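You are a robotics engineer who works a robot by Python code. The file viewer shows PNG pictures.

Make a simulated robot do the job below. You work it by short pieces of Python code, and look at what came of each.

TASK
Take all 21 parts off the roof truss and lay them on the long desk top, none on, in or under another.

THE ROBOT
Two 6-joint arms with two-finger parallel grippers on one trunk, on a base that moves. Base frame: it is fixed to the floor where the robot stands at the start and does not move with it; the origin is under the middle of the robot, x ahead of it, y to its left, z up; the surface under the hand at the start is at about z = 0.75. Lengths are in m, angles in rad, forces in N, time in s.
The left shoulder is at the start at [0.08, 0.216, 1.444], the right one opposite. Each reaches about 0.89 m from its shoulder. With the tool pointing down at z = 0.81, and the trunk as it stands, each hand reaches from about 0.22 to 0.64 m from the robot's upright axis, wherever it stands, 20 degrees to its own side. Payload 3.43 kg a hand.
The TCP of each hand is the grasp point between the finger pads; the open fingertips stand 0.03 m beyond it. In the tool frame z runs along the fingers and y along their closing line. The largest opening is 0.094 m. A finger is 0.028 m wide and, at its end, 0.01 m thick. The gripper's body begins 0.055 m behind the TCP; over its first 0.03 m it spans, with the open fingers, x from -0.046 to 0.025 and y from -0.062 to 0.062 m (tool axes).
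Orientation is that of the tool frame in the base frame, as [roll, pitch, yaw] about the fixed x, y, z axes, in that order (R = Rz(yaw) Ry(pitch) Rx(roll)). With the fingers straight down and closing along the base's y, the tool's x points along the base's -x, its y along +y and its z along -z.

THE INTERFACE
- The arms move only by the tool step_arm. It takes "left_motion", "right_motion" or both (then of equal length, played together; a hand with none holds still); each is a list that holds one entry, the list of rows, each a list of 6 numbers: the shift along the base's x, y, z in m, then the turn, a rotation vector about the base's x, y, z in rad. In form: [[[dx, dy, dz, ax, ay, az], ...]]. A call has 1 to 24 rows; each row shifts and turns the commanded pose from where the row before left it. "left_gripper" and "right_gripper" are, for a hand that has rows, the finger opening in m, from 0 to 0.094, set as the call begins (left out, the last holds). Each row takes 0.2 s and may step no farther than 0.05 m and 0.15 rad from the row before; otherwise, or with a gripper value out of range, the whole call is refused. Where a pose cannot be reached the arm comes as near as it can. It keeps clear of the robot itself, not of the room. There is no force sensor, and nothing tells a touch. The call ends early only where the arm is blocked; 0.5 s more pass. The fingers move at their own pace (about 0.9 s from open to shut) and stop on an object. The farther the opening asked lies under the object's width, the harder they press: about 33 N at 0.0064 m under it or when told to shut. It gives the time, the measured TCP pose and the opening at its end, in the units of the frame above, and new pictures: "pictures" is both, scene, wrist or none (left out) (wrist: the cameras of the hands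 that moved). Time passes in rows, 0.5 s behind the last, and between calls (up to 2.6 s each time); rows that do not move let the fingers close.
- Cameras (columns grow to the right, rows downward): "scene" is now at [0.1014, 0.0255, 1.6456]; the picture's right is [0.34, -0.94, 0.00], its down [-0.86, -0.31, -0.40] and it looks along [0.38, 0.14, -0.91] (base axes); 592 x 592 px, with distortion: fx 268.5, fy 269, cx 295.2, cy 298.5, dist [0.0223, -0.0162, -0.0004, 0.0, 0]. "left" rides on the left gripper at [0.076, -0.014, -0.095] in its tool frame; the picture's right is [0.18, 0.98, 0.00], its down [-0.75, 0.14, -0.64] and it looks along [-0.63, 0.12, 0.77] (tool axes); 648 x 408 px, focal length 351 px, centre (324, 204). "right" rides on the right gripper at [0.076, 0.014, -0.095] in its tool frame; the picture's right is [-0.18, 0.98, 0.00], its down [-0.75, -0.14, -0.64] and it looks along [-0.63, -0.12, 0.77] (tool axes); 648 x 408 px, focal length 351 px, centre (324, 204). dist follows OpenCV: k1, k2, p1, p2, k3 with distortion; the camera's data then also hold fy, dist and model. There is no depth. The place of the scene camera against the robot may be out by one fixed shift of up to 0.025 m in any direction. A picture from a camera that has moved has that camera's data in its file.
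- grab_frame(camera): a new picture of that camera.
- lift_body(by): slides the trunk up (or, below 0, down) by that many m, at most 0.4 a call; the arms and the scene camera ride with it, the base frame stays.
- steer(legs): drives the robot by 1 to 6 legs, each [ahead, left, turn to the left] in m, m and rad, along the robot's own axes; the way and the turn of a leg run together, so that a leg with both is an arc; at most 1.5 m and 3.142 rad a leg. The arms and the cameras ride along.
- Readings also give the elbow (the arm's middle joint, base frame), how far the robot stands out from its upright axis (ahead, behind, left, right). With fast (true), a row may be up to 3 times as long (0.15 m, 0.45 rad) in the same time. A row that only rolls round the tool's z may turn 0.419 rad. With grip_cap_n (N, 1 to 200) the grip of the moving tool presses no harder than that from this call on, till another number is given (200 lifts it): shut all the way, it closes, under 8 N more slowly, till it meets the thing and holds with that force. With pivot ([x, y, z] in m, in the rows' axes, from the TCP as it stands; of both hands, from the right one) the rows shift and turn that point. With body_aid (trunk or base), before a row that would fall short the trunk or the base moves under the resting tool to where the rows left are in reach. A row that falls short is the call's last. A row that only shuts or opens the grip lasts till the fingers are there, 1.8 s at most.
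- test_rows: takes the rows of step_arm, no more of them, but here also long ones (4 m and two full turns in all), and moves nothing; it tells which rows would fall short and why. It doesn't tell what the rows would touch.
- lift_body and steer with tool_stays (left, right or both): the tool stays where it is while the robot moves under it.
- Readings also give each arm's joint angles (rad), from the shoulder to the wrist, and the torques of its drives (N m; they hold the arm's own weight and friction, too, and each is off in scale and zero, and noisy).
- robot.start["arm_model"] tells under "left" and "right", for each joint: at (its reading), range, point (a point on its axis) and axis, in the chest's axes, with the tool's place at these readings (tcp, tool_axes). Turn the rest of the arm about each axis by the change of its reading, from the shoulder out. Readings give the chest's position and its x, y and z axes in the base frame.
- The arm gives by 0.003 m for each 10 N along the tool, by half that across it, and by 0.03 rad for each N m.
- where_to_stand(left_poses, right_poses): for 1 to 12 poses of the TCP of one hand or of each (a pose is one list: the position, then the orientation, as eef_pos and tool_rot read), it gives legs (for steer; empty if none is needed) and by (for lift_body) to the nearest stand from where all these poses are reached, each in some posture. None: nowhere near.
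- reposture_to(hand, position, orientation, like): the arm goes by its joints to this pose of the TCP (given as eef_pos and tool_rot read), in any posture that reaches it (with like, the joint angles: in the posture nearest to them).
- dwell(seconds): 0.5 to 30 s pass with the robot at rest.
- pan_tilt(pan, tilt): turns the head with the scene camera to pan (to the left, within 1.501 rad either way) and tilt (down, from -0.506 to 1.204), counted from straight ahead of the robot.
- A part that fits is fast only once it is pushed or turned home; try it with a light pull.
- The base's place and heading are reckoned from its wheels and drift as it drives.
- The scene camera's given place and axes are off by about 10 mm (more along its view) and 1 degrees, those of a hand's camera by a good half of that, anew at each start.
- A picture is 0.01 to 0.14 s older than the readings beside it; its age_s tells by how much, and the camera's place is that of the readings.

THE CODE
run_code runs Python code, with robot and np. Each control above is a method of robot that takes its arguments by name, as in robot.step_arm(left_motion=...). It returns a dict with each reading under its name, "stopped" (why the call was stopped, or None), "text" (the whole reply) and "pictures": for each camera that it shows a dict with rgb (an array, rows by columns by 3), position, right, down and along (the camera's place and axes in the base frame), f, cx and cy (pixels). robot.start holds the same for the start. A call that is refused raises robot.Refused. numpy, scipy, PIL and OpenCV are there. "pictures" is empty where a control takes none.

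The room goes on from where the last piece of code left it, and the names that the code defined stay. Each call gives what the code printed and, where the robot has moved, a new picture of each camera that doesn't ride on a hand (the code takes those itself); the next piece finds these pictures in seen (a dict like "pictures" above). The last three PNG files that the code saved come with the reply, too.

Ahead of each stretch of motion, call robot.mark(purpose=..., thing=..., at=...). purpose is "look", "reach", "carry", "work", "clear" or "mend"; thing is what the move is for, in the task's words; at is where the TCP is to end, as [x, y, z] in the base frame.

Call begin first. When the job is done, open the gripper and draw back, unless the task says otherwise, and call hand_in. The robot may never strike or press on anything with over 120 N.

Request:
begin()

```text
The code runs in /workdir/runs/start0.
t: 0.0
left_eef_pos: [0.4732, 0.3799, 0.9634]
left_tool_rot: [-3.14, 0.001, 3.142]
left_grip_width: 0.0939
left_joint angles: [0.396, 0.216, 0.0, 1.696, 0.0, -1.913, -0.396]
left_joint torques: [-0.75, 13.09, -0.7, 5.02, 0.14, 0.12, 0.02]
left_elbow: [0.1845, 0.26, 1.0988]
right_eef_pos: [0.5624, -0.1198, 0.9635]
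right_tool_rot: [3.142, -0.001, 3.141]
right_grip_width: 0.0942
right_joint angles: [-0.195, 0.4, 0.0, 1.428, 0.0, -1.827, 0.195]
right_joint torques: [-1.12, 18.97, -0.7, 9.28, -0.2, -0.12, 0.0]
right_elbow: [0.2525, -0.18, 1.1237]
trunk travel left (down, up): [-0.775, 0.065]
robot x, y, heading: [0.001, -0.0013, 0.003]
stands out: [0.609, 0.332, 0.442, 0.304]
chest position: [-0.0001, -0.0002, 1.4436]
chest axes: [[1.0, 0.0, -0.0002], [0.0, 1.0, -0.0001], [0.0002, 0.0001, 1.0]]
head pan, tilt: [0.344, 1.155]
at 0 s; pictures: scene
```

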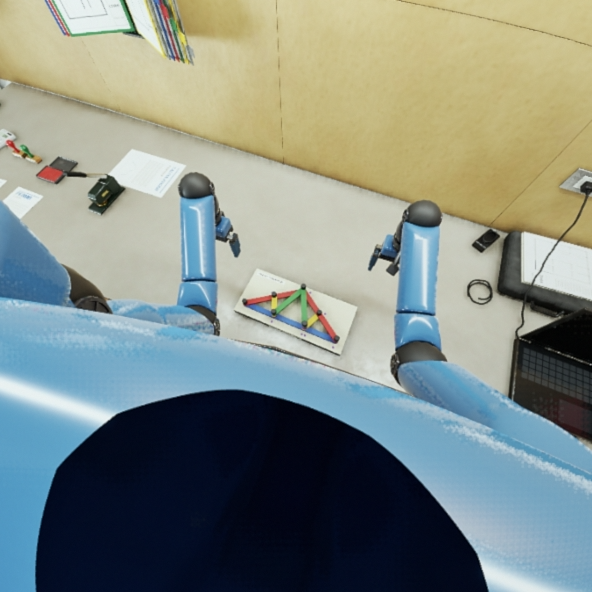

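```python
from PIL import Image
import cv2
print(robot.start.keys())
print(robot.start['arm_model'])
print(robot.start.get('text'))
P={}
for c in ['scene','left','right']:
    r=robot.grab_frame(camera=c)
    p=r['pictures'][c]; P[c]=p
    print(c,{k:v for k,v in p.items() if k!='rgb'})
im=Image.fromarray(P['scene']['rgb']).crop((220,250,380,370)).resize((1280,960),Image.BICUBIC); im.save('s.png')
Image.fromarray(P['left']['rgb']).save('l.png')
Image.fromarray(P['right']['rgb']).save('r.png')
```

```text
dict_keys(['stopped', 'text', 't', 'left_eef_pos', 'left_tool_rot', 'left_grip_width', 'left_joint angles', 'left_joint torques', 'left_elbow', 'right_eef_pos', 'right_tool_rot', 'right_grip_width', 'right_joint angles', 'right_joint torques', 'right_elbow', 'trunk travel left (down, up)', 'robot x, y, heading', 'stands out', 'chest position', 'chest axes', 'head pan, tilt', 'pictures', 'arm_model'])
{'left': {'at': [0.39619, 0.21642, 0.0, 1.69646, 0.0, -1.91288, -0.39619], 'range': [[-1.8675, 1.8675], [-1.15192, 2.16421], [0.0, 0.0], [0.03491, 2.56563], [-2.86234, 2.86234], [-2.00713, 2.00713], [-3.00197, 3.00197]], 'point': [[0.0796, 0.2155, 0.1021], [0.0797, 0.2156, 0.0002], [0.1012, 0.2246, -0.1059], [0.1849, 0.2596, -0.3458], [0.2847, 0.3013, -0.3465], [0.4723, 0.3798, -0.274], [0.4723, 0.3798, -0.344]], 'axis': [[-0.0002, -0.0001, 1.0], [0.3859, -0.9225, 0.0], [0.0, 0.0, 0.0], [0.3859, -0.9225, 0.0], [-0.869, -0.3635, -0.3357], [0.3859, -0.9225, 0.0], [-0.0002, -0.0001, 1.0]], 'slides': [False, False, False, False, False, False, False], 'tcp': [0.4723, 0.3798, -0.479], 'tool_axes': [[-1.0, 0.0, -0.0002], [0.0, 1.0, 0.0001], [0.0002, 0.0001, -1.0]]}, 'right': {'at': [-0.19548, 0.40038, 0.0, 1.4275, 0.0, -1.82788, 0.19548], 'range': [[-1.8675, 1.8675], [-1.15192, 2.16421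], [0.0, 0.0], [0.03491, 2.56563], [-2.86234, 2.86234], [-2.00713, 2.00713], [-3.00197, 3.00197]], 'point': [[0.0796, -0.2157, 0.1021], [0.0797, -0.2157, 0.0002], [0.1213, -0.2075, -0.0999], [0.2517, -0.1816, -0.3191], [0.3574, -0.1607, -0.329], [0.5622, -0.1202, -0.2741], [0.5623, -0.1202, -0.3441]], 'axis': [[0.0002, 0.0001, -1.0], [0.1942, -0.981, 0.0], [0.0, 0.0, 0.0], [0.1942, -0.981, 0.0], [0.9487, 0.1878, 0.2545], [0.1942, -0.981, 0.0001], [0.0002, 0.0, -1.0]], 'slides': [False, False, False, False, False, False, False], 'tcp': [0.5623, -0.1202, -0.4791], 'tool_axes': [[-1.0, 0.0001, -0.0002], [0.0001, 1.0, 0.0], [0.0002, 0.0, -1.0]]}}
t: 0.0
left_eef_pos: [0.4732, 0.3799, 0.9634]
left_tool_rot: [-3.14, 0.001, 3.142]
left_grip_width: 0.0939
left_joint angles: [0.396, 0.216, 0.0, 1.696, 0.0, -1.913, -0.396]
left_joint torques: [-0.75, 13.09, -0.7, 5.02, 0.14, 0.12, 0.02]
left_elbow: [0.1845, 0.26, 1.0988]
right_eef_pos: [0.5624, -0.1198, 0.9635]
right_tool_rot: [3.142, -0.001, 3.141]
right_grip_width: 0.0942
right_joint angles: [-0.195, 0.4, 0.0, 1.428, 0.0, -1.827, 0.195]
right_joint torques: [-1.12, 18.97, -0.7, 9.28, -0.2, -0.12, 0.0]
right_elbow: [0.2525, -0.18, 1.1237]
trunk travel left (down, up): [-0.775, 0.065]
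robot x, y, heading: [0.001, -0.0013, 0.003]
stands out: [0.609, 0.332, 0.442, 0.304]
chest position: [-0.0001, -0.0002, 1.4436]
chest axes: [[1.0, 0.0, -0.0002], [0.0, 1.0, -0.0001], [0.0002, 0.0001, 1.0]]
head pan, tilt: [0.344, 1.155]
scene {'position': array([0.1014, 0.0255, 1.6456]), 'right': array([ 0.3376, -0.9413,  0.    ]), 'down': array([-0.8611, -0.3088, -0.404 ]), 'along': array([ 0.3803,  0.1364, -0.9148]), 'f': 268.5, 'cx': 295.2, 'cy': 298.5, 'fy': 269.0, 'dist': array([ 0.0223, -0.0162, -0.0004,  0.    ,  0.    ]), 'model': 'radial', 'age_s': 0.047}
left {'position': array([0.3956, 0.3655, 1.0584]), 'right': array([-1.849e-01,  9.827e-01, -9.000e-04]), 'down': array([0.7534, 0.1424, 0.642 ]), 'along': array([ 0.631 ,  0.118 , -0.7668]), 'f': 351.0, 'cx': 324.0, 'cy': 204.0, 'age_s': 0.014}
right {'position': array([ 0.4863, -0.1062,  1.058 ]), 'right': array([ 0.1848,  0.9828, -0.001 ]), 'down': array([ 0.7536, -0.141 ,  0.6421]), 'along': array([ 0.6309, -0.1193, -0.7667]), 'f': 351.0, 'cx': 324.0, 'cy': 204.0, 'age_s': 0.023}
at 0 s; pictures: s.png, l.png, r.png
```

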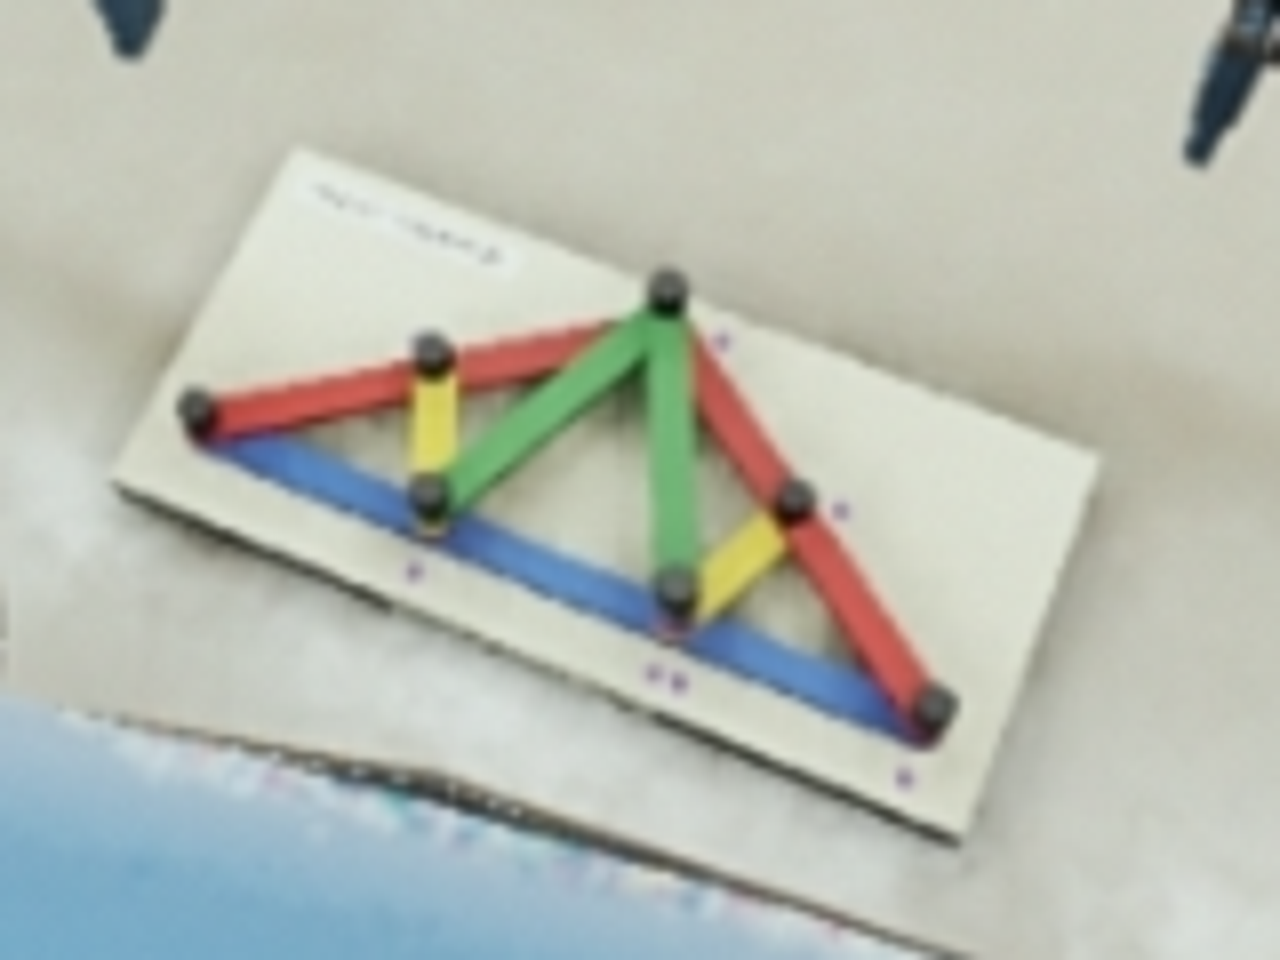

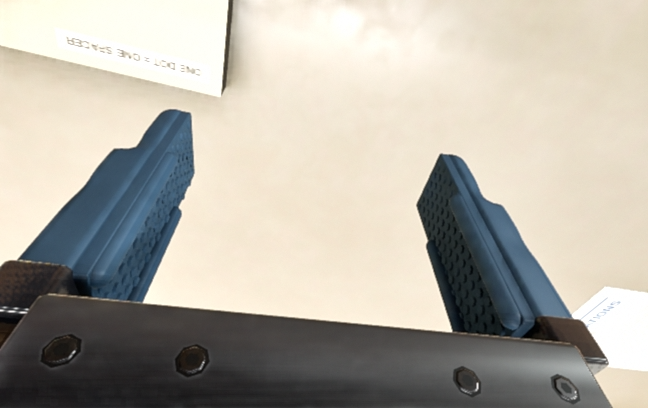

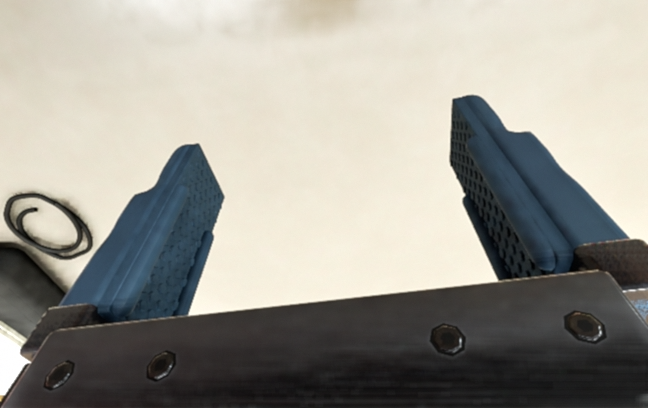

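```python
from scipy.spatial.transform import Rotation as Rot
from PIL import ImageDraw
def Kmat(p): return np.array([[p['f'],0,p['cx']],[0,p.get('fy',p['f']),p['cy']],[0,0,1.]])
def Rc(p): return np.stack([p['right'],p['down'],p['along']],1)
def ray(p,u,v):
    if 'dist' in p and p['dist'] is not None:
        x,y=cv2.undistortPoints(np.array([[[u,v]]],float),Kmat(p),np.array(p['dist']))[0,0]
    else: x,y=(u-p['cx'])/p['f'],(v-p['cy'])/p['f']
    d=Rc(p)@np.array([x,y,1.]); return d/np.linalg.norm(d)
def bp(p,u,v,z):
    d=ray(p,u,v); o=np.array(p['position']); return o+d*(z-o[2])/d[2]
def proj(p,X):
    X=np.atleast_2d(X).astype(float); q=(X-np.array(p['position']))@Rc(p)
    x=q[:,0]/q[:,2]; y=q[:,1]/q[:,2]
    if 'dist' in p and p['dist'] is not None:
        k1,k2,p1,p2,k3=p['dist']; r2=x*x+y*y; s=1+k1*r2+k2*r2**2+k3*r2**3
        x,y=x*s+2*p1*x*y+p2*(r2+2*x*x), y*s+p1*(r2+2*y*y)+2*p2*x*y
    return np.stack([p['f']*x+p['cx'],p.get('fy',p['f'])*y+p['cy']],1)
def ortho(p,z,x0,x1,y0,y1,res,grid=0.05,name=None):
    xs=np.arange(x1,x0,-res); ys=np.arange(y1,y0,-res)
    Y,X=np.meshgrid(ys,xs)
    uv=proj(p,np.stack([X.ravel(),Y.ravel(),np.full(X.size,z)],1)).reshape(X.shape+(2,)).astype(np.float32)
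    o=cv2.remap(np.ascontiguousarray(p['rgb']),uv[...,0],uv[...,1],cv2.INTER_CUBIC)
    im=Image.fromarray(o); d=ImageDraw.Draw(im,'RGBA')
    if grid:
        for x in np.arange(np.ceil(x0/grid)*grid,x1,grid):
            r=(x1-x)/res; d.line([(0,r),(im.width,r)],fill=(0,0,0,50)); d.text((2,r),'%.2f'%x,fill=(200,0,0,255))
        for y in np.arange(np.ceil(y0/grid)*grid,y1,grid):
            c=(y1-y)/res; d.line([(c,0),(c,im.height)],fill=(0,0,0,50)); d.text((c+2,2),'%.2f'%y,fill=(200,0,0,255))
    if name: im.save(name)
    return im
S0=P['scene']
ortho(S0,0.75,0.2,1.0,-0.6,0.9,0.001,0.1,'o1.png')
ortho(S0,0.77,0.3,0.6,-0.1,0.35,0.0004,0.05,'o2.png')
for n,(u,v) in dict(A=(197,408),B=(430,495),C=(677,590),D=(935,705),E=(432,352),F=(667,290),G=(795,497)).items():
    print(n,bp(S0,220+u/8-.5,250+v/8-.5,0.80).round(4))
for (u,v) in [(295,148),(1100,457),(962,835),(112,480)]:
    print(bp(S0,220+u/8-.5,250+v/8-.5,0.762).round(4))
print(bp(P['left'],221,96,0.762))
```

```text
A [0.3868 0.3139 0.8   ]
B [0.3834 0.2052 0.8   ]
C [0.3788 0.0936 0.8   ]
D [ 0.368  -0.0203  0.8   ]
E [0.4453 0.2289 0.8   ]
F [0.5081 0.1427 0.8   ]
G [0.4344 0.0602 0.8   ]
[0.5377 0.338  0.762 ]
[ 0.5131 -0.0597  0.762 ]
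[ 0.3309 -0.0481  0.762 ]
[0.3553 0.3479 0.762 ]
[0.53500886 0.29964954 0.762     ]
at 0 s; pictures: o1.png, o2.png
```

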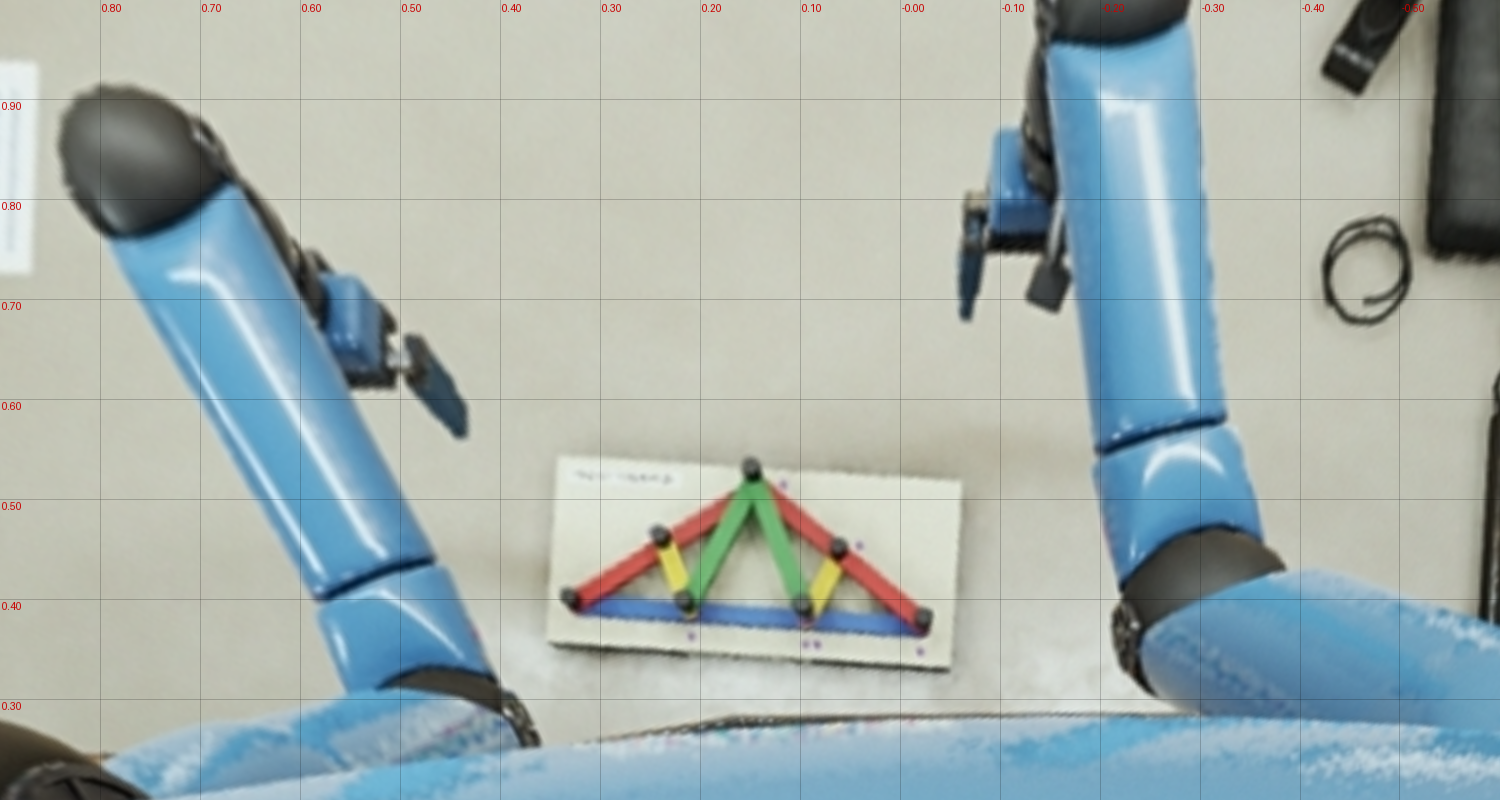

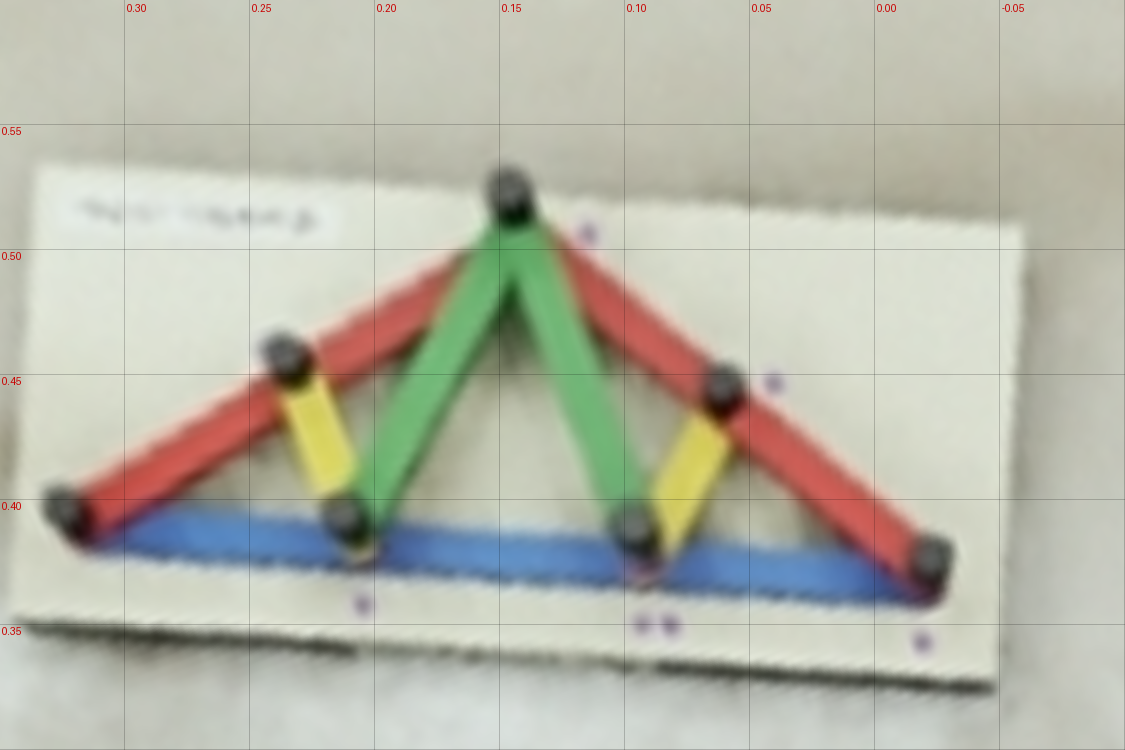

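```python
import pickle
R0=np.diag([-1.,1,-1])
def Rz(a): return Rot.from_euler('z',a).as_matrix()
def Rdown(yaw): return Rz(yaw)@R0
def rd(r,h): return np.array(r[h+'_eef_pos']),Rot.from_euler('xyz',r[h+'_tool_rot']).as_matrix()
cmd={'left':[np.array([0.4725,0.3799,0.9638]),R0.copy()],'right':[np.array([0.5624,-0.12,0.9638]),R0.copy()]}
LOG=[]; last=robot.start
def shot(h,r,tag):
    p=r['pictures'][h]; pos,R=rd(r,h)
    e=dict(h=h,p=p,pos=pos,R=R,cpos=cmd[h][0].copy(),cR=cmd[h][1].copy(),w=r[h+'_grip_width'],tag=tag,t=r['t']); LOG.append(e); return e
shot('left',{**robot.start,'pictures':P},'start'); shot('right',{**robot.start,'pictures':P},'start')
def seg_rows(p0,Ra,p1,Rb,n=None,vmax=0.04,wmax=0.13):
    dv=Rot.from_matrix(Rb@Ra.T).as_rotvec(); dp=p1-p0
    def prof(n):
        w=np.array([min(1,(i+1)/2.0,(n-i)/2.0) for i in range(n)]); return w/w.sum()
    if n is None:
        n=1
        while prof(n).max()*np.linalg.norm(dp)>vmax or prof(n).max()*np.linalg.norm(dv)>wmax: n+=1
    return [list(np.r_[dp*w,dv*w]) for w in prof(n)]
def apply_rows(h,rows):
    for r_ in rows:
        cmd[h][0]=cmd[h][0]+np.array(r_[:3]); cmd[h][1]=Rot.from_rotvec(r_[3:]).as_matrix()@cmd[h][1]
def run(rows,grip={},tag='',pics='wrist',**kw):
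    global last
    n=max(len(v) for v in rows.values()); a={}
    for h,v in rows.items():
        v=[[float(x) for x in r_] for r_ in v]+[[0.]*6]*(n-len(v)); a[h+'_motion']=[v]
        if h in grip: a[h+'_gripper']=float(grip[h])
    if pics: a['pictures']=pics
    r=robot.step_arm(**a,**kw); last=r; out={}
    for h,v in rows.items():
        apply_rows(h,v); pos,R=rd(r,h)
        print(h,tag,'t',r['t'],'pos',pos,'err mm',((pos-cmd[h][0])*1e3).round(1),'rot err',Rot.from_matrix(R@cmd[h][1].T).as_rotvec().round(3),'w',r[h+'_grip_width'],'tq',r[h+'_joint torques'])
        if h in r['pictures']: out[h]=shot(h,r,tag)
    if r['stopped']: print('STOPPED',r['stopped'],r['text'])
    return out
def save(e,name,scale=2,flip=False):
    im=Image.fromarray(e['p']['rgb'] if 'p' in e else e['rgb']); im=im.resize((im.width*scale,im.height*scale),Image.BICUBIC)
    im.save(name)
tl=np.array([0.37,0.275,0.89]); tr=np.array([0.355,-0.05,0.89])
rl=seg_rows(*cmd['left'],tl,R0,n=8); rr=seg_rows(*cmd['right'],tr,R0,n=8)
print(robot.test_rows(left_motion=[rl],right_motion=[rr])['text'])
```

```text
every row is in reach
at 0 s; pictures: scene
```

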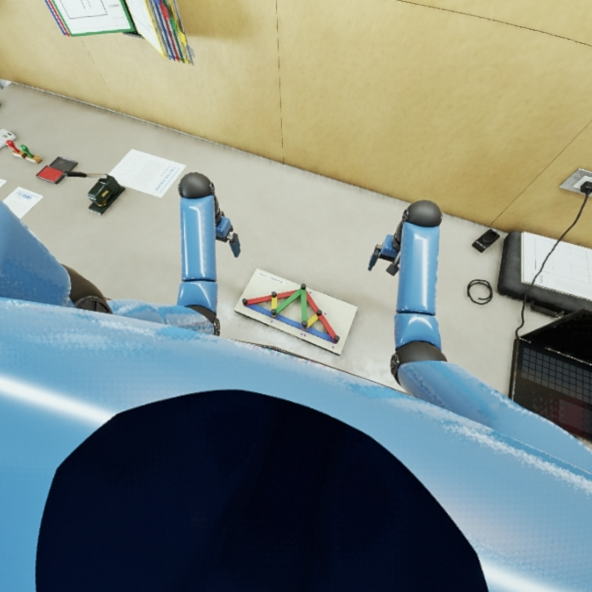

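```python
robot.mark(purpose='reach',thing='end knobs of the roof truss',at=list(map(float,tl)))
o=run({'left':rl,'right':rr},tag='hover0')
save(o['left'],'l.png'); save(o['right'],'r.png')
```

```text
left hover0 t 2.1 pos [0.3711 0.275  0.8897] err mm [ 1.1 -0.  -0.3] rot err [-0.001 -0.001  0.   ] w 0.0939 tq [-0.32, 6.64, -0.36, 4.83, 0.28, 0.06, 0.0]
right hover0 t 2.1 pos [ 0.3566 -0.0495  0.8904] err mm [1.6 0.5 0.4] rot err [-0.002  0.001 -0.001] w 0.0942 tq [-0.66, 9.28, -0.74, 8.92, -0.09, -0.11, -0.08]
at 2 s; pictures: scene, l.png, r.png
```

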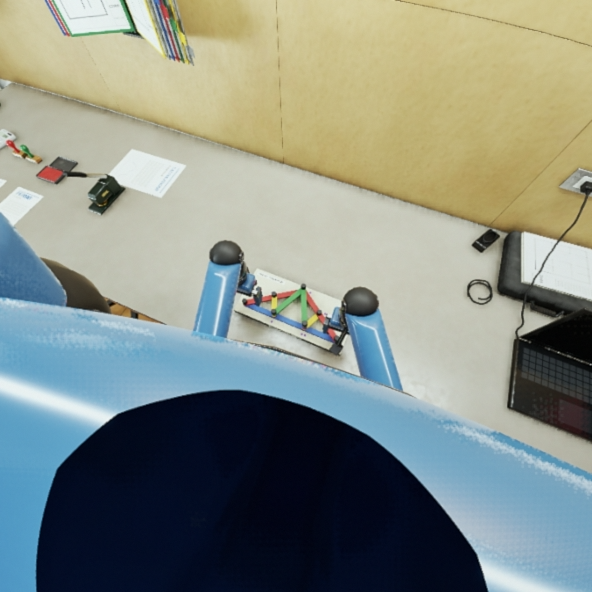

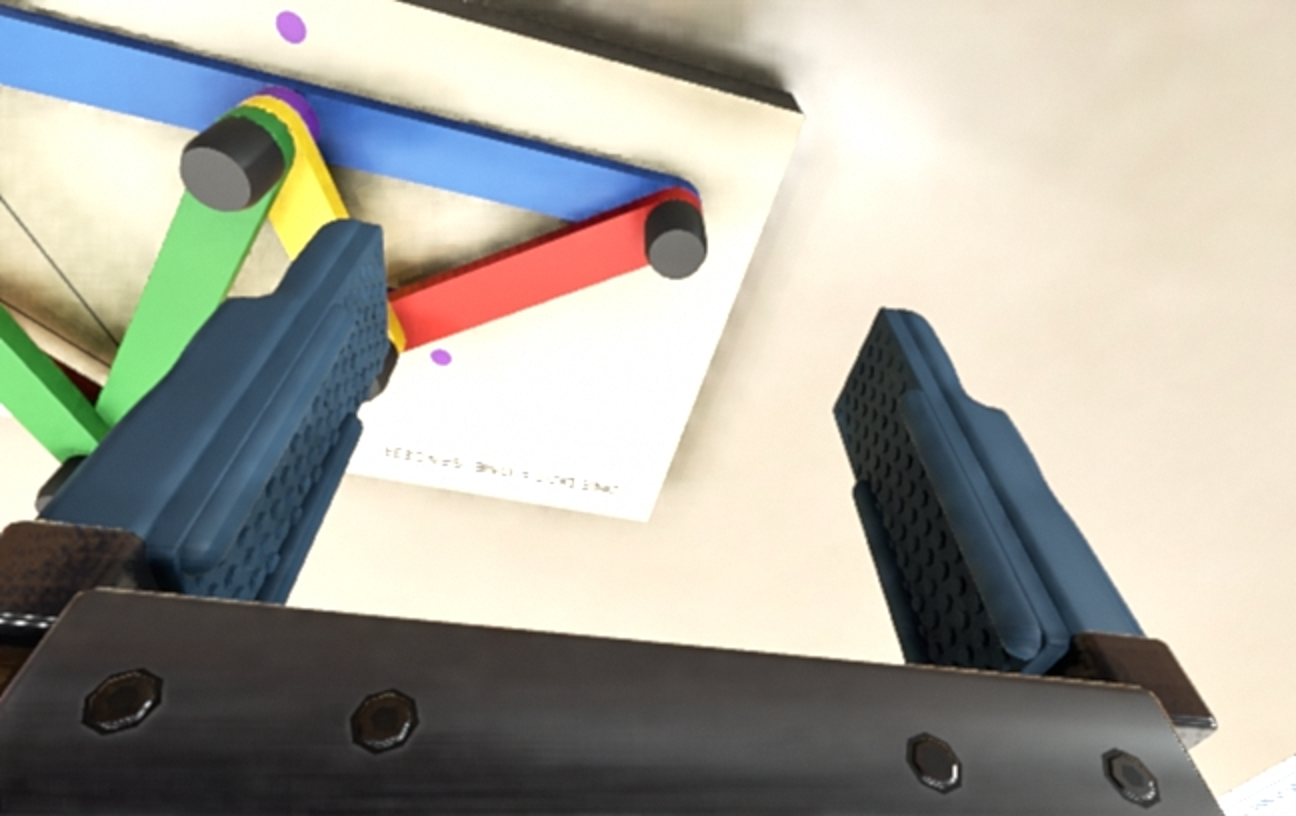

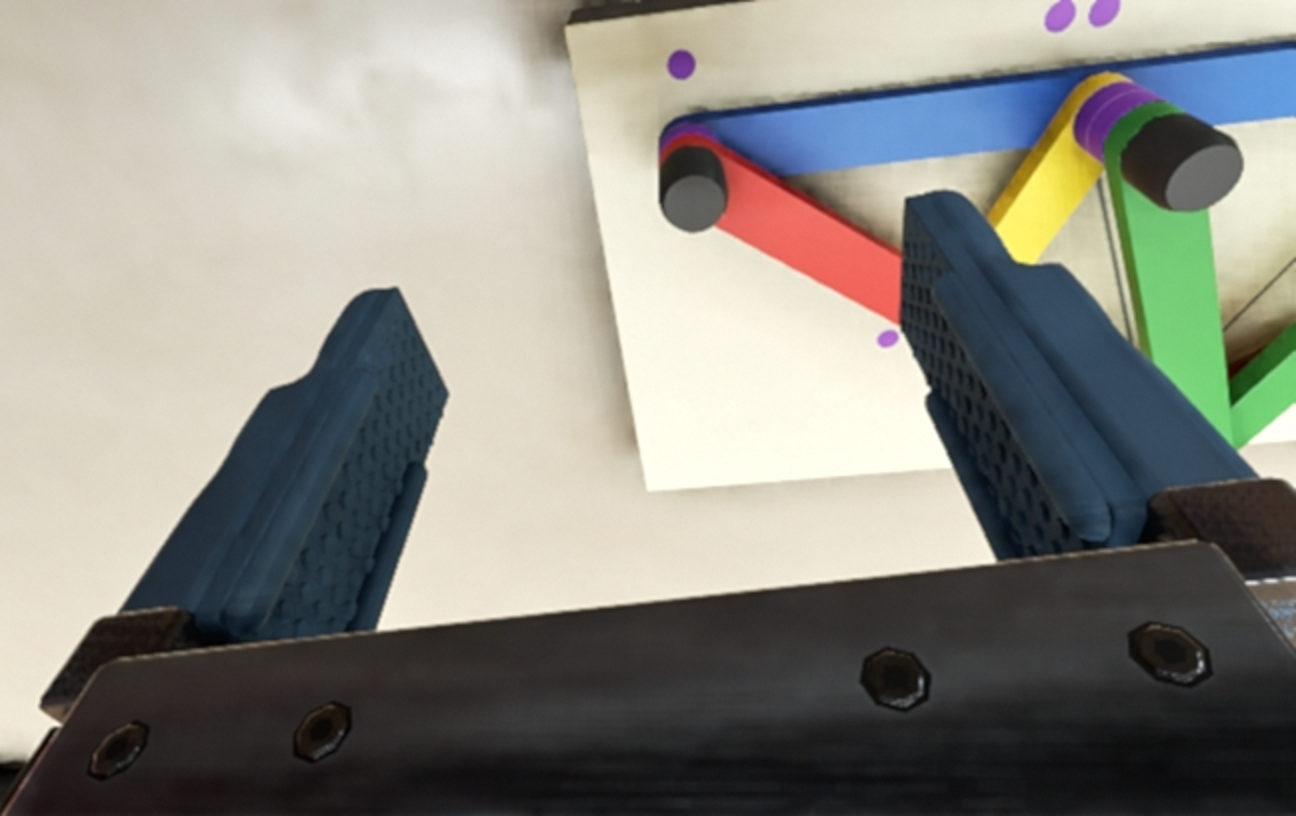

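```python
def avgshot(h,n=4,tag='avg'):
    ims=[]
    for i in range(n):
        r=robot.grab_frame(camera=h); ims.append(r['pictures'][h]['rgb'].astype(float))
    return r,np.mean(ims,0).round().astype(np.uint8)
def zoom(rgb,box,s,name=None,gamma=1.0,step=10,marks=None):
    x0,y0,x1,y1=box
    a=(255*(rgb/255.)**gamma).astype(np.uint8)
    im=Image.fromarray(a).crop(box).resize(((x1-x0)*s,(y1-y0)*s),Image.BICUBIC); d=ImageDraw.Draw(im,'RGBA')
    if step:
      for u in range(-(-x0//step)*step,x1,step):
        c=(u-x0+.5)*s; d.line([(c,0),(c,8)],fill=(255,0,0,255)); d.text((c+2,8),str(u),fill=(255,0,0,255))
      for v in range(-(-y0//step)*step,y1,step):
        c=(v-y0+.5)*s; d.line([(0,c),(8,c)],fill=(255,0,0,255)); d.text((10,c-5),str(v),fill=(255,0,0,255))
    if marks is not None:
        for m in marks:
            m=np.atleast_2d(m); q=[((u-x0+.5)*s,(v-y0+.5)*s) for u,v in m]
            if len(q)==1: d.ellipse([q[0][0]-2,q[0][1]-2,q[0][0]+2,q[0][1]+2],fill=(0,255,255,255))
            else: d.line(q,fill=(0,255,255,200),width=1)
    if name: im.save(name)
    return im
L1,R1=o['left'],o['right']
r,a=avgshot('left'); print(r['t'],r['left_eef_pos']); L1['p']['rgb']=a
r,a=avgshot('right'); print(r['t'],r['right_eef_pos']); R1['p']['rgb']=a
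zoom(L1['p']['rgb'],(70,0,230,130),8,'a.png',0.8)
zoom(L1['p']['rgb'],(290,30,420,160),8,'b.png',0.8)
zoom(R1['p']['rgb'],(480,0,640,130),8,'c.png',0.8)
for e in (L1,R1):
    p=e['p']; print(e['R'].T@(p['position']-e['pos']), (e['R'].T@Rc(p)).round(4).T)
```

```text
Traceback (most recent call last):
  File "code5", line 24, in <module>
    r,a=avgshot('left'); print(r['t'],r['left_eef_pos']); L1['p']['rgb']=a
                               ~^^^^^
KeyError: 't'
at 2 s; pictures: none, as the robot has not moved
```

```python
print(r.keys(), r['text'])
r,a=avgshot('left'); L1['p']['rgb']=a
r,a=avgshot('right'); R1['p']['rgb']=a
zoom(L1['p']['rgb'],(70,0,230,130),8,'a.png',0.8)
zoom(L1['p']['rgb'],(290,30,420,160),8,'b.png',0.8)
zoom(R1['p']['rgb'],(480,0,640,130),8,'c.png',0.8)
for e in (L1,R1):
    p=e['p']; print(e['R'].T@(p['position']-e['pos']), (e['R'].T@Rc(p)).round(4).T)
```

```text
dict_keys(['stopped', 'text', 'taken', 'pictures']) taken
[ 0.0769096  -0.01412563 -0.0961686 ] [[ 0.1831  0.9831 -0.0021]
 [-0.7538  0.139  -0.6422]
 [-0.6311  0.1192  0.7665]]
[ 0.07680223  0.01260382 -0.09464344] [[-1.822e-01  9.832e-01 -2.000e-04]
 [-7.528e-01 -1.397e-01 -6.432e-01]
 [-6.324e-01 -1.171e-01  7.657e-01]]
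at 2 s; pictures: a.png, b.png, c.png
```

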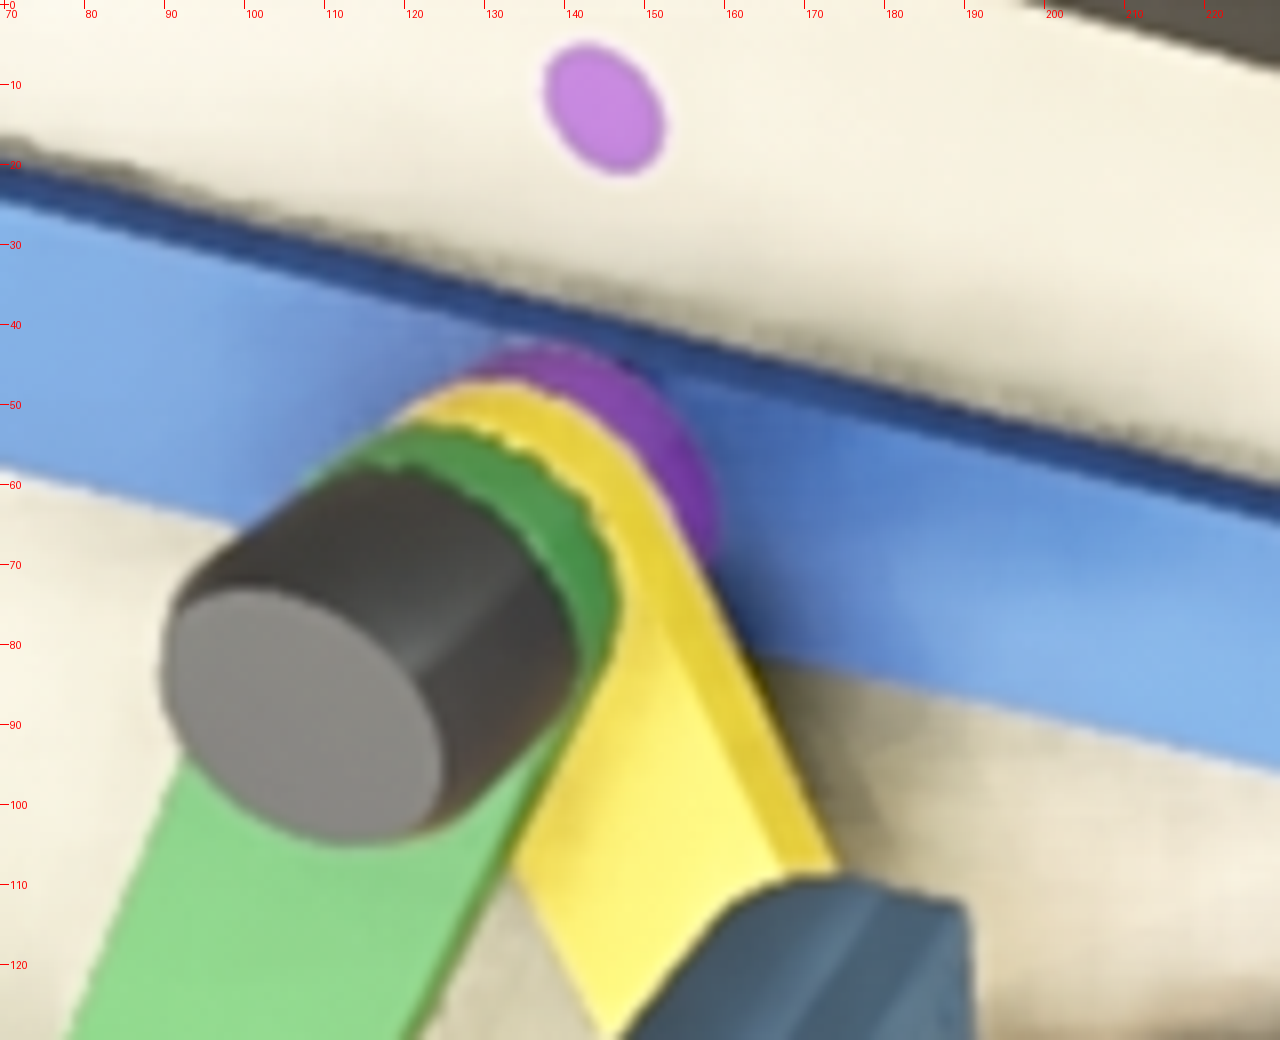

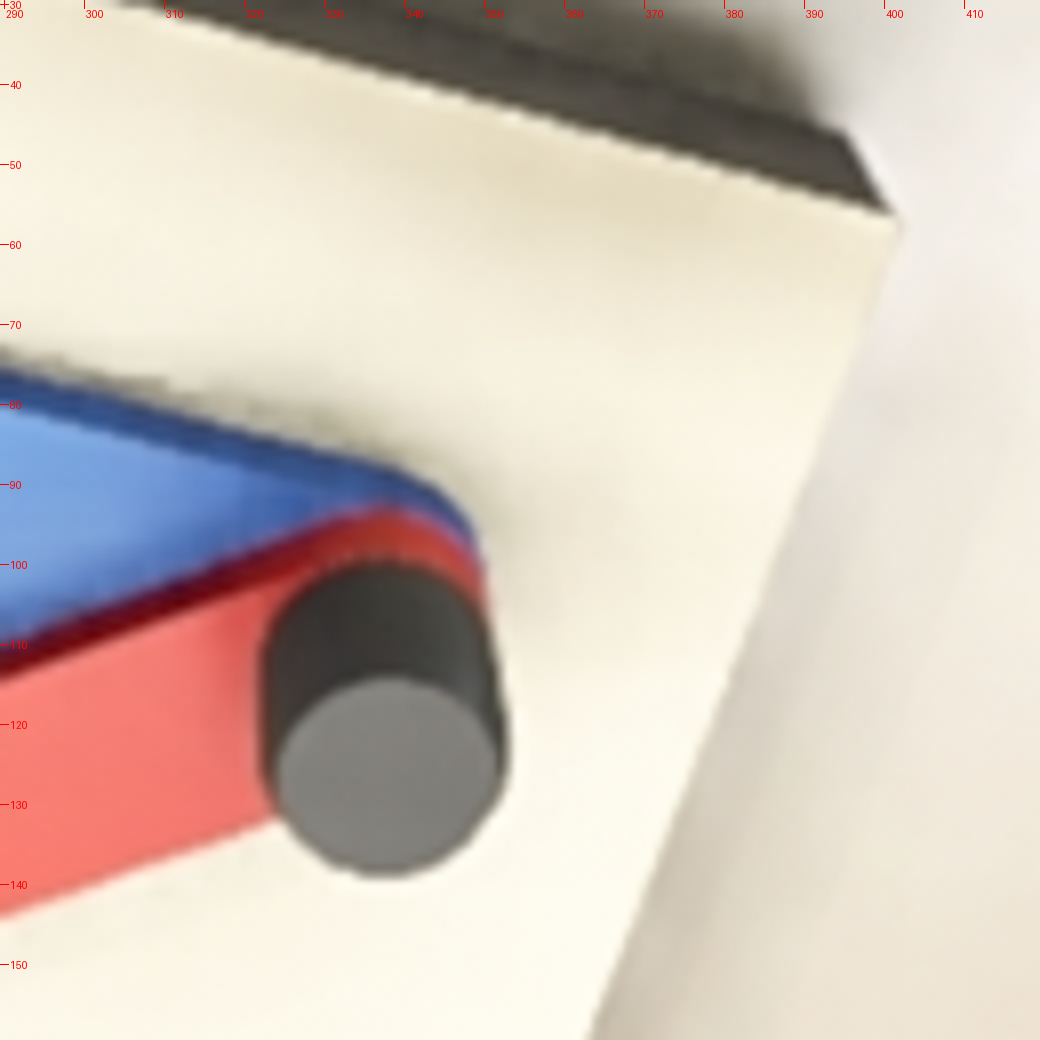

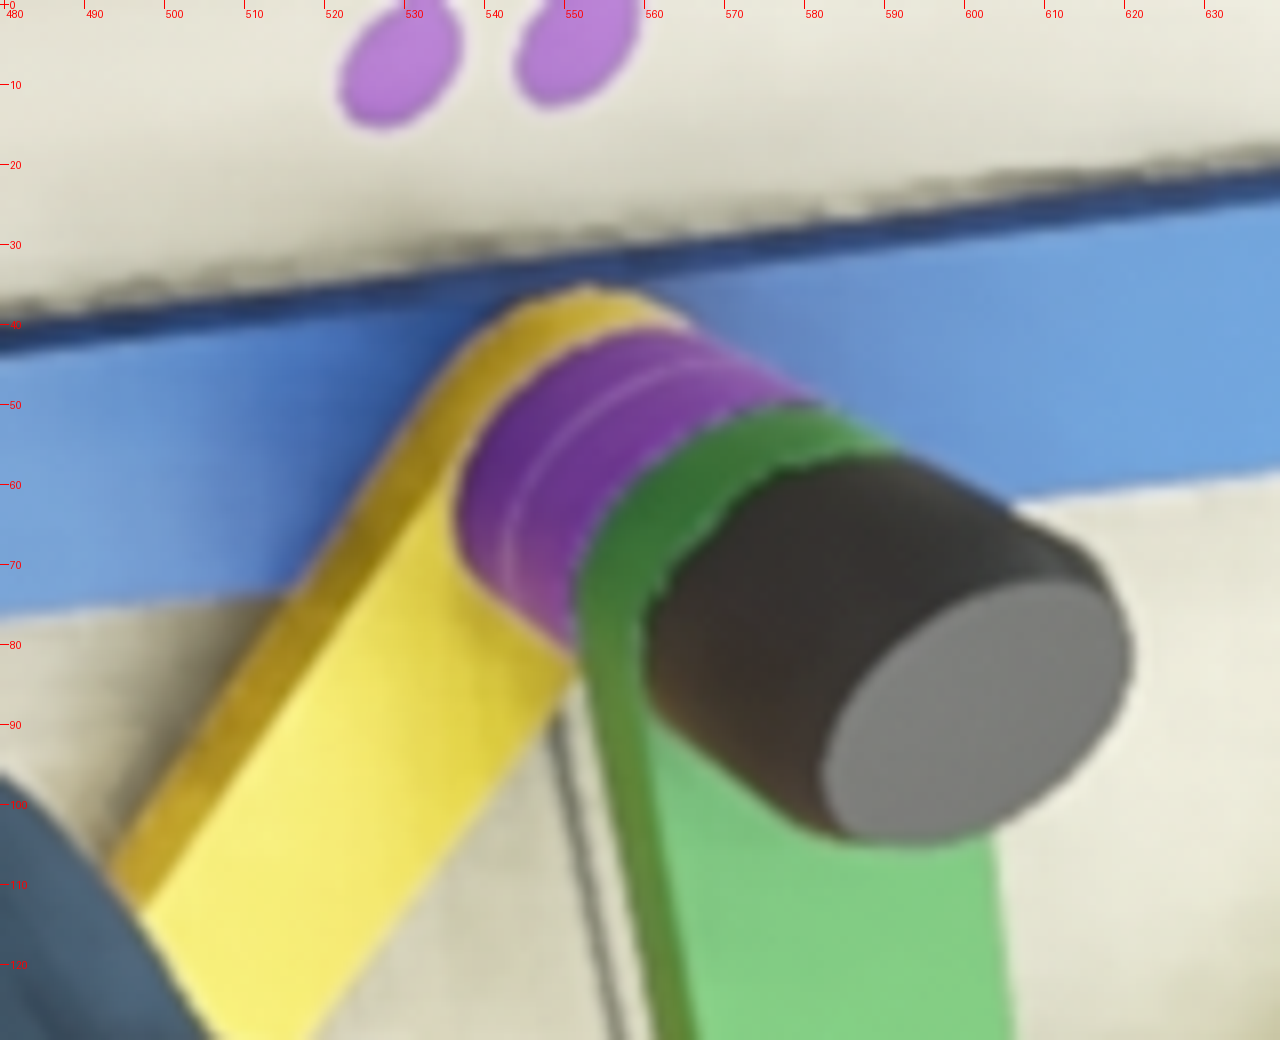

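```python
def mount_nom(h):
    es=[e for e in LOG if e['h']==h]
    Rm=Rot.from_matrix([e['R'].T@Rc(e['p']) for e in es]).mean().as_matrix()
    return np.array([0.0764,-0.014 if h=='left' else 0.014,-0.095]),Rm
MN={h:mount_nom(h) for h in ('left','right')}
def toolcam(t,Rm,f=351.):
    return dict(position=t,right=Rm[:,0],down=Rm[:,1],along=Rm[:,2],f=f,cx=323.5,cy=203.5)
for e,n in ((L1,'a'),(R1,'b')):
    tc=toolcam(*MN[e['h']])
    ms=[proj(tc,[[0.014,s*0.047,-0.03],[0.014,s*0.047,0.03],[-0.014,s*0.047,0.03],[-0.014,s*0.047,-0.03]]) for s in (1,-1)]
    print([m.round(1).tolist() for m in ms])
    zoom(e['p']['rgb'],(100,80,540,300),3,n+'.png',0.6,20,ms)
```

```text
[[[499.6, 254.0], [442.5, 142.8], [418.1, 195.8], [456.5, 311.1]], [[142.4, 206.4], [205.6, 102.4], [207.5, 164.2], [155.9, 277.9]]]
[[[504.0, 205.8], [440.8, 101.9], [439.0, 163.6], [490.5, 277.2]], [[146.8, 253.5], [203.9, 142.3], [228.3, 195.3], [190.0, 310.6]]]
at 2 s; pictures: a.png, b.png
```

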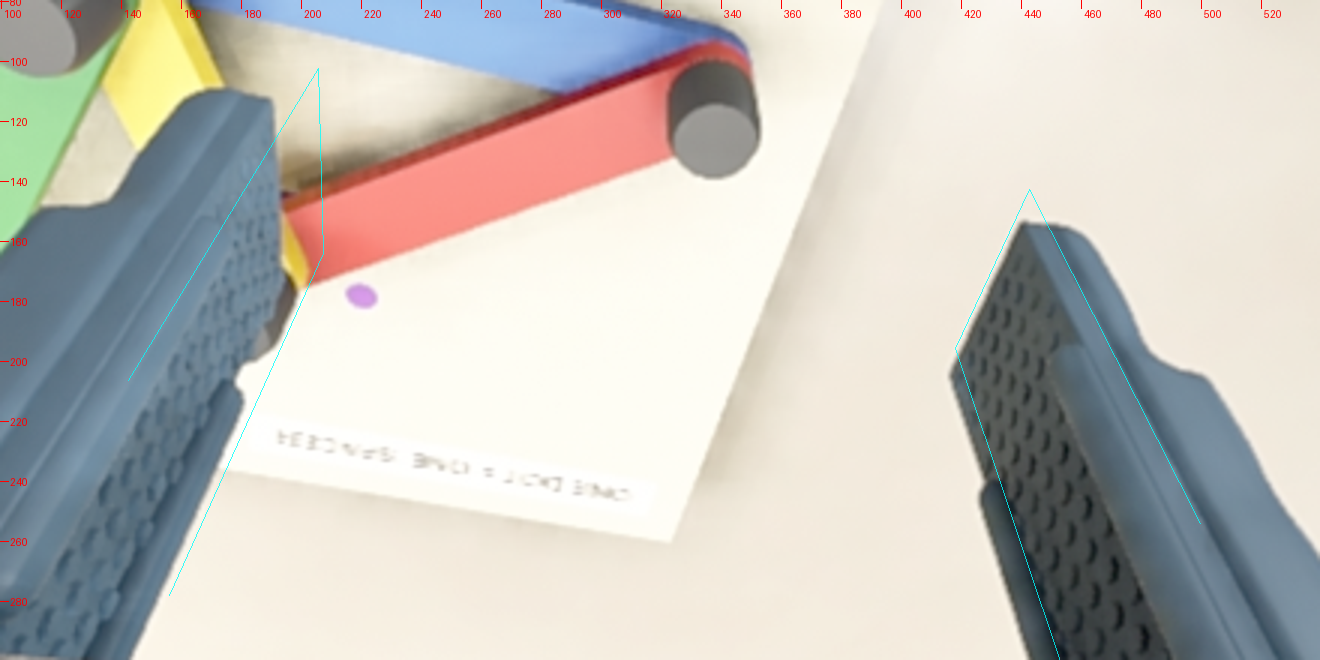

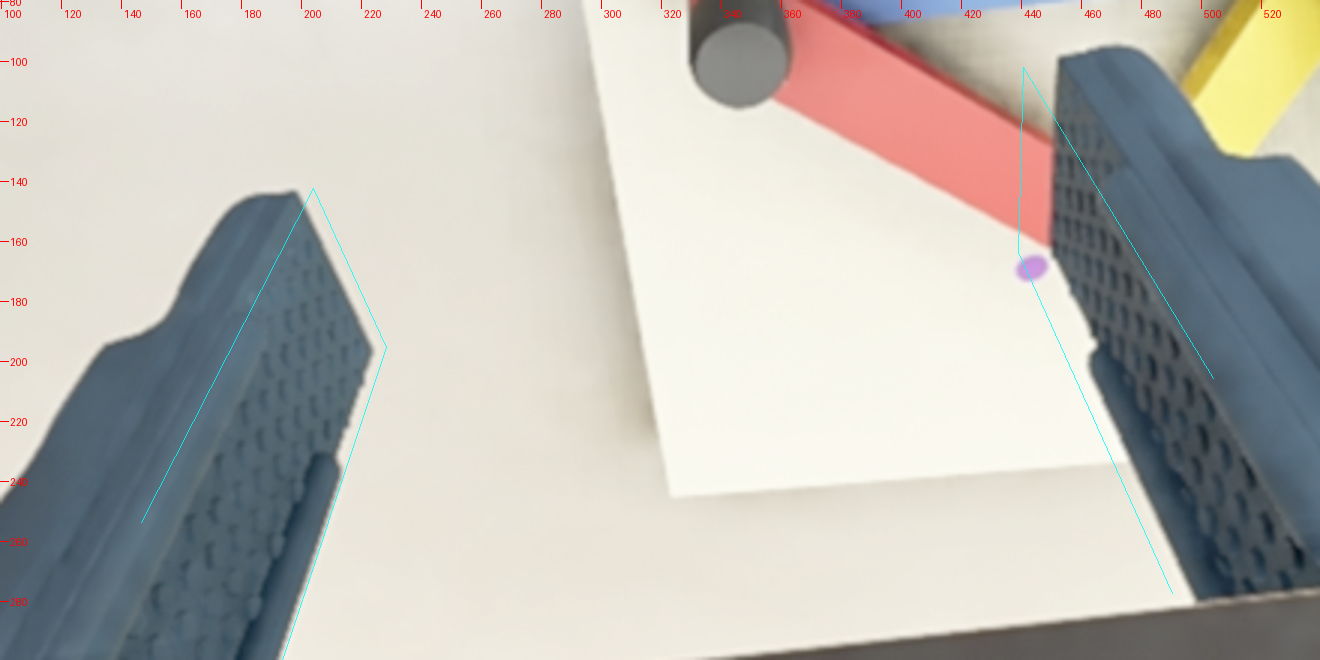

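```python
def tiles(items,name,half=14,s=10,cols=4,gamma=0.6):
    W=2*half*s; rows=-(-len(items)//cols); T=Image.new('RGB',(cols*(W+6),rows*(W+6)),(255,255,255))
    for i,it in enumerate(items):
        rgb,(u,v)=it[:2]; ui,vi=int(round(u)),int(round(v))
        im=zoom(rgb,(ui-half,vi-half,ui+half,vi+half),s,None,gamma,5,[[u,v]])
        T.paste(im,((i%cols)*(W+6),(i//cols)*(W+6)))
    T.save(name)
l,r_=L1['p']['rgb'],R1['p']['rgb']; l0=P['left']['rgb']
tiles([(l,(440,153)),(l,(416.5,205)),(l,(190.3,112)),(l0,(193,175)),(r_,(452,98.5)),(r_,(450,162)),(r_,(198.5,143)),(r_,(223.7,196.5)),
       (l,(401.5,56.5)),(l,(395,46)),(l,(323,260)),(l0,(221,96)),(r_,(282.5,12.5)),(r_,(285,4)),(r_,(323,245)),(l0,(225,86))],'a.png',gamma=1.0)
zoom(r_,(270,0,400,130),8,'b.png',0.8)
zoom(l,(0,120,130,280),6,'c.png',0.8)
```

```text
at 2 s; pictures: a.png, b.png, c.png
```

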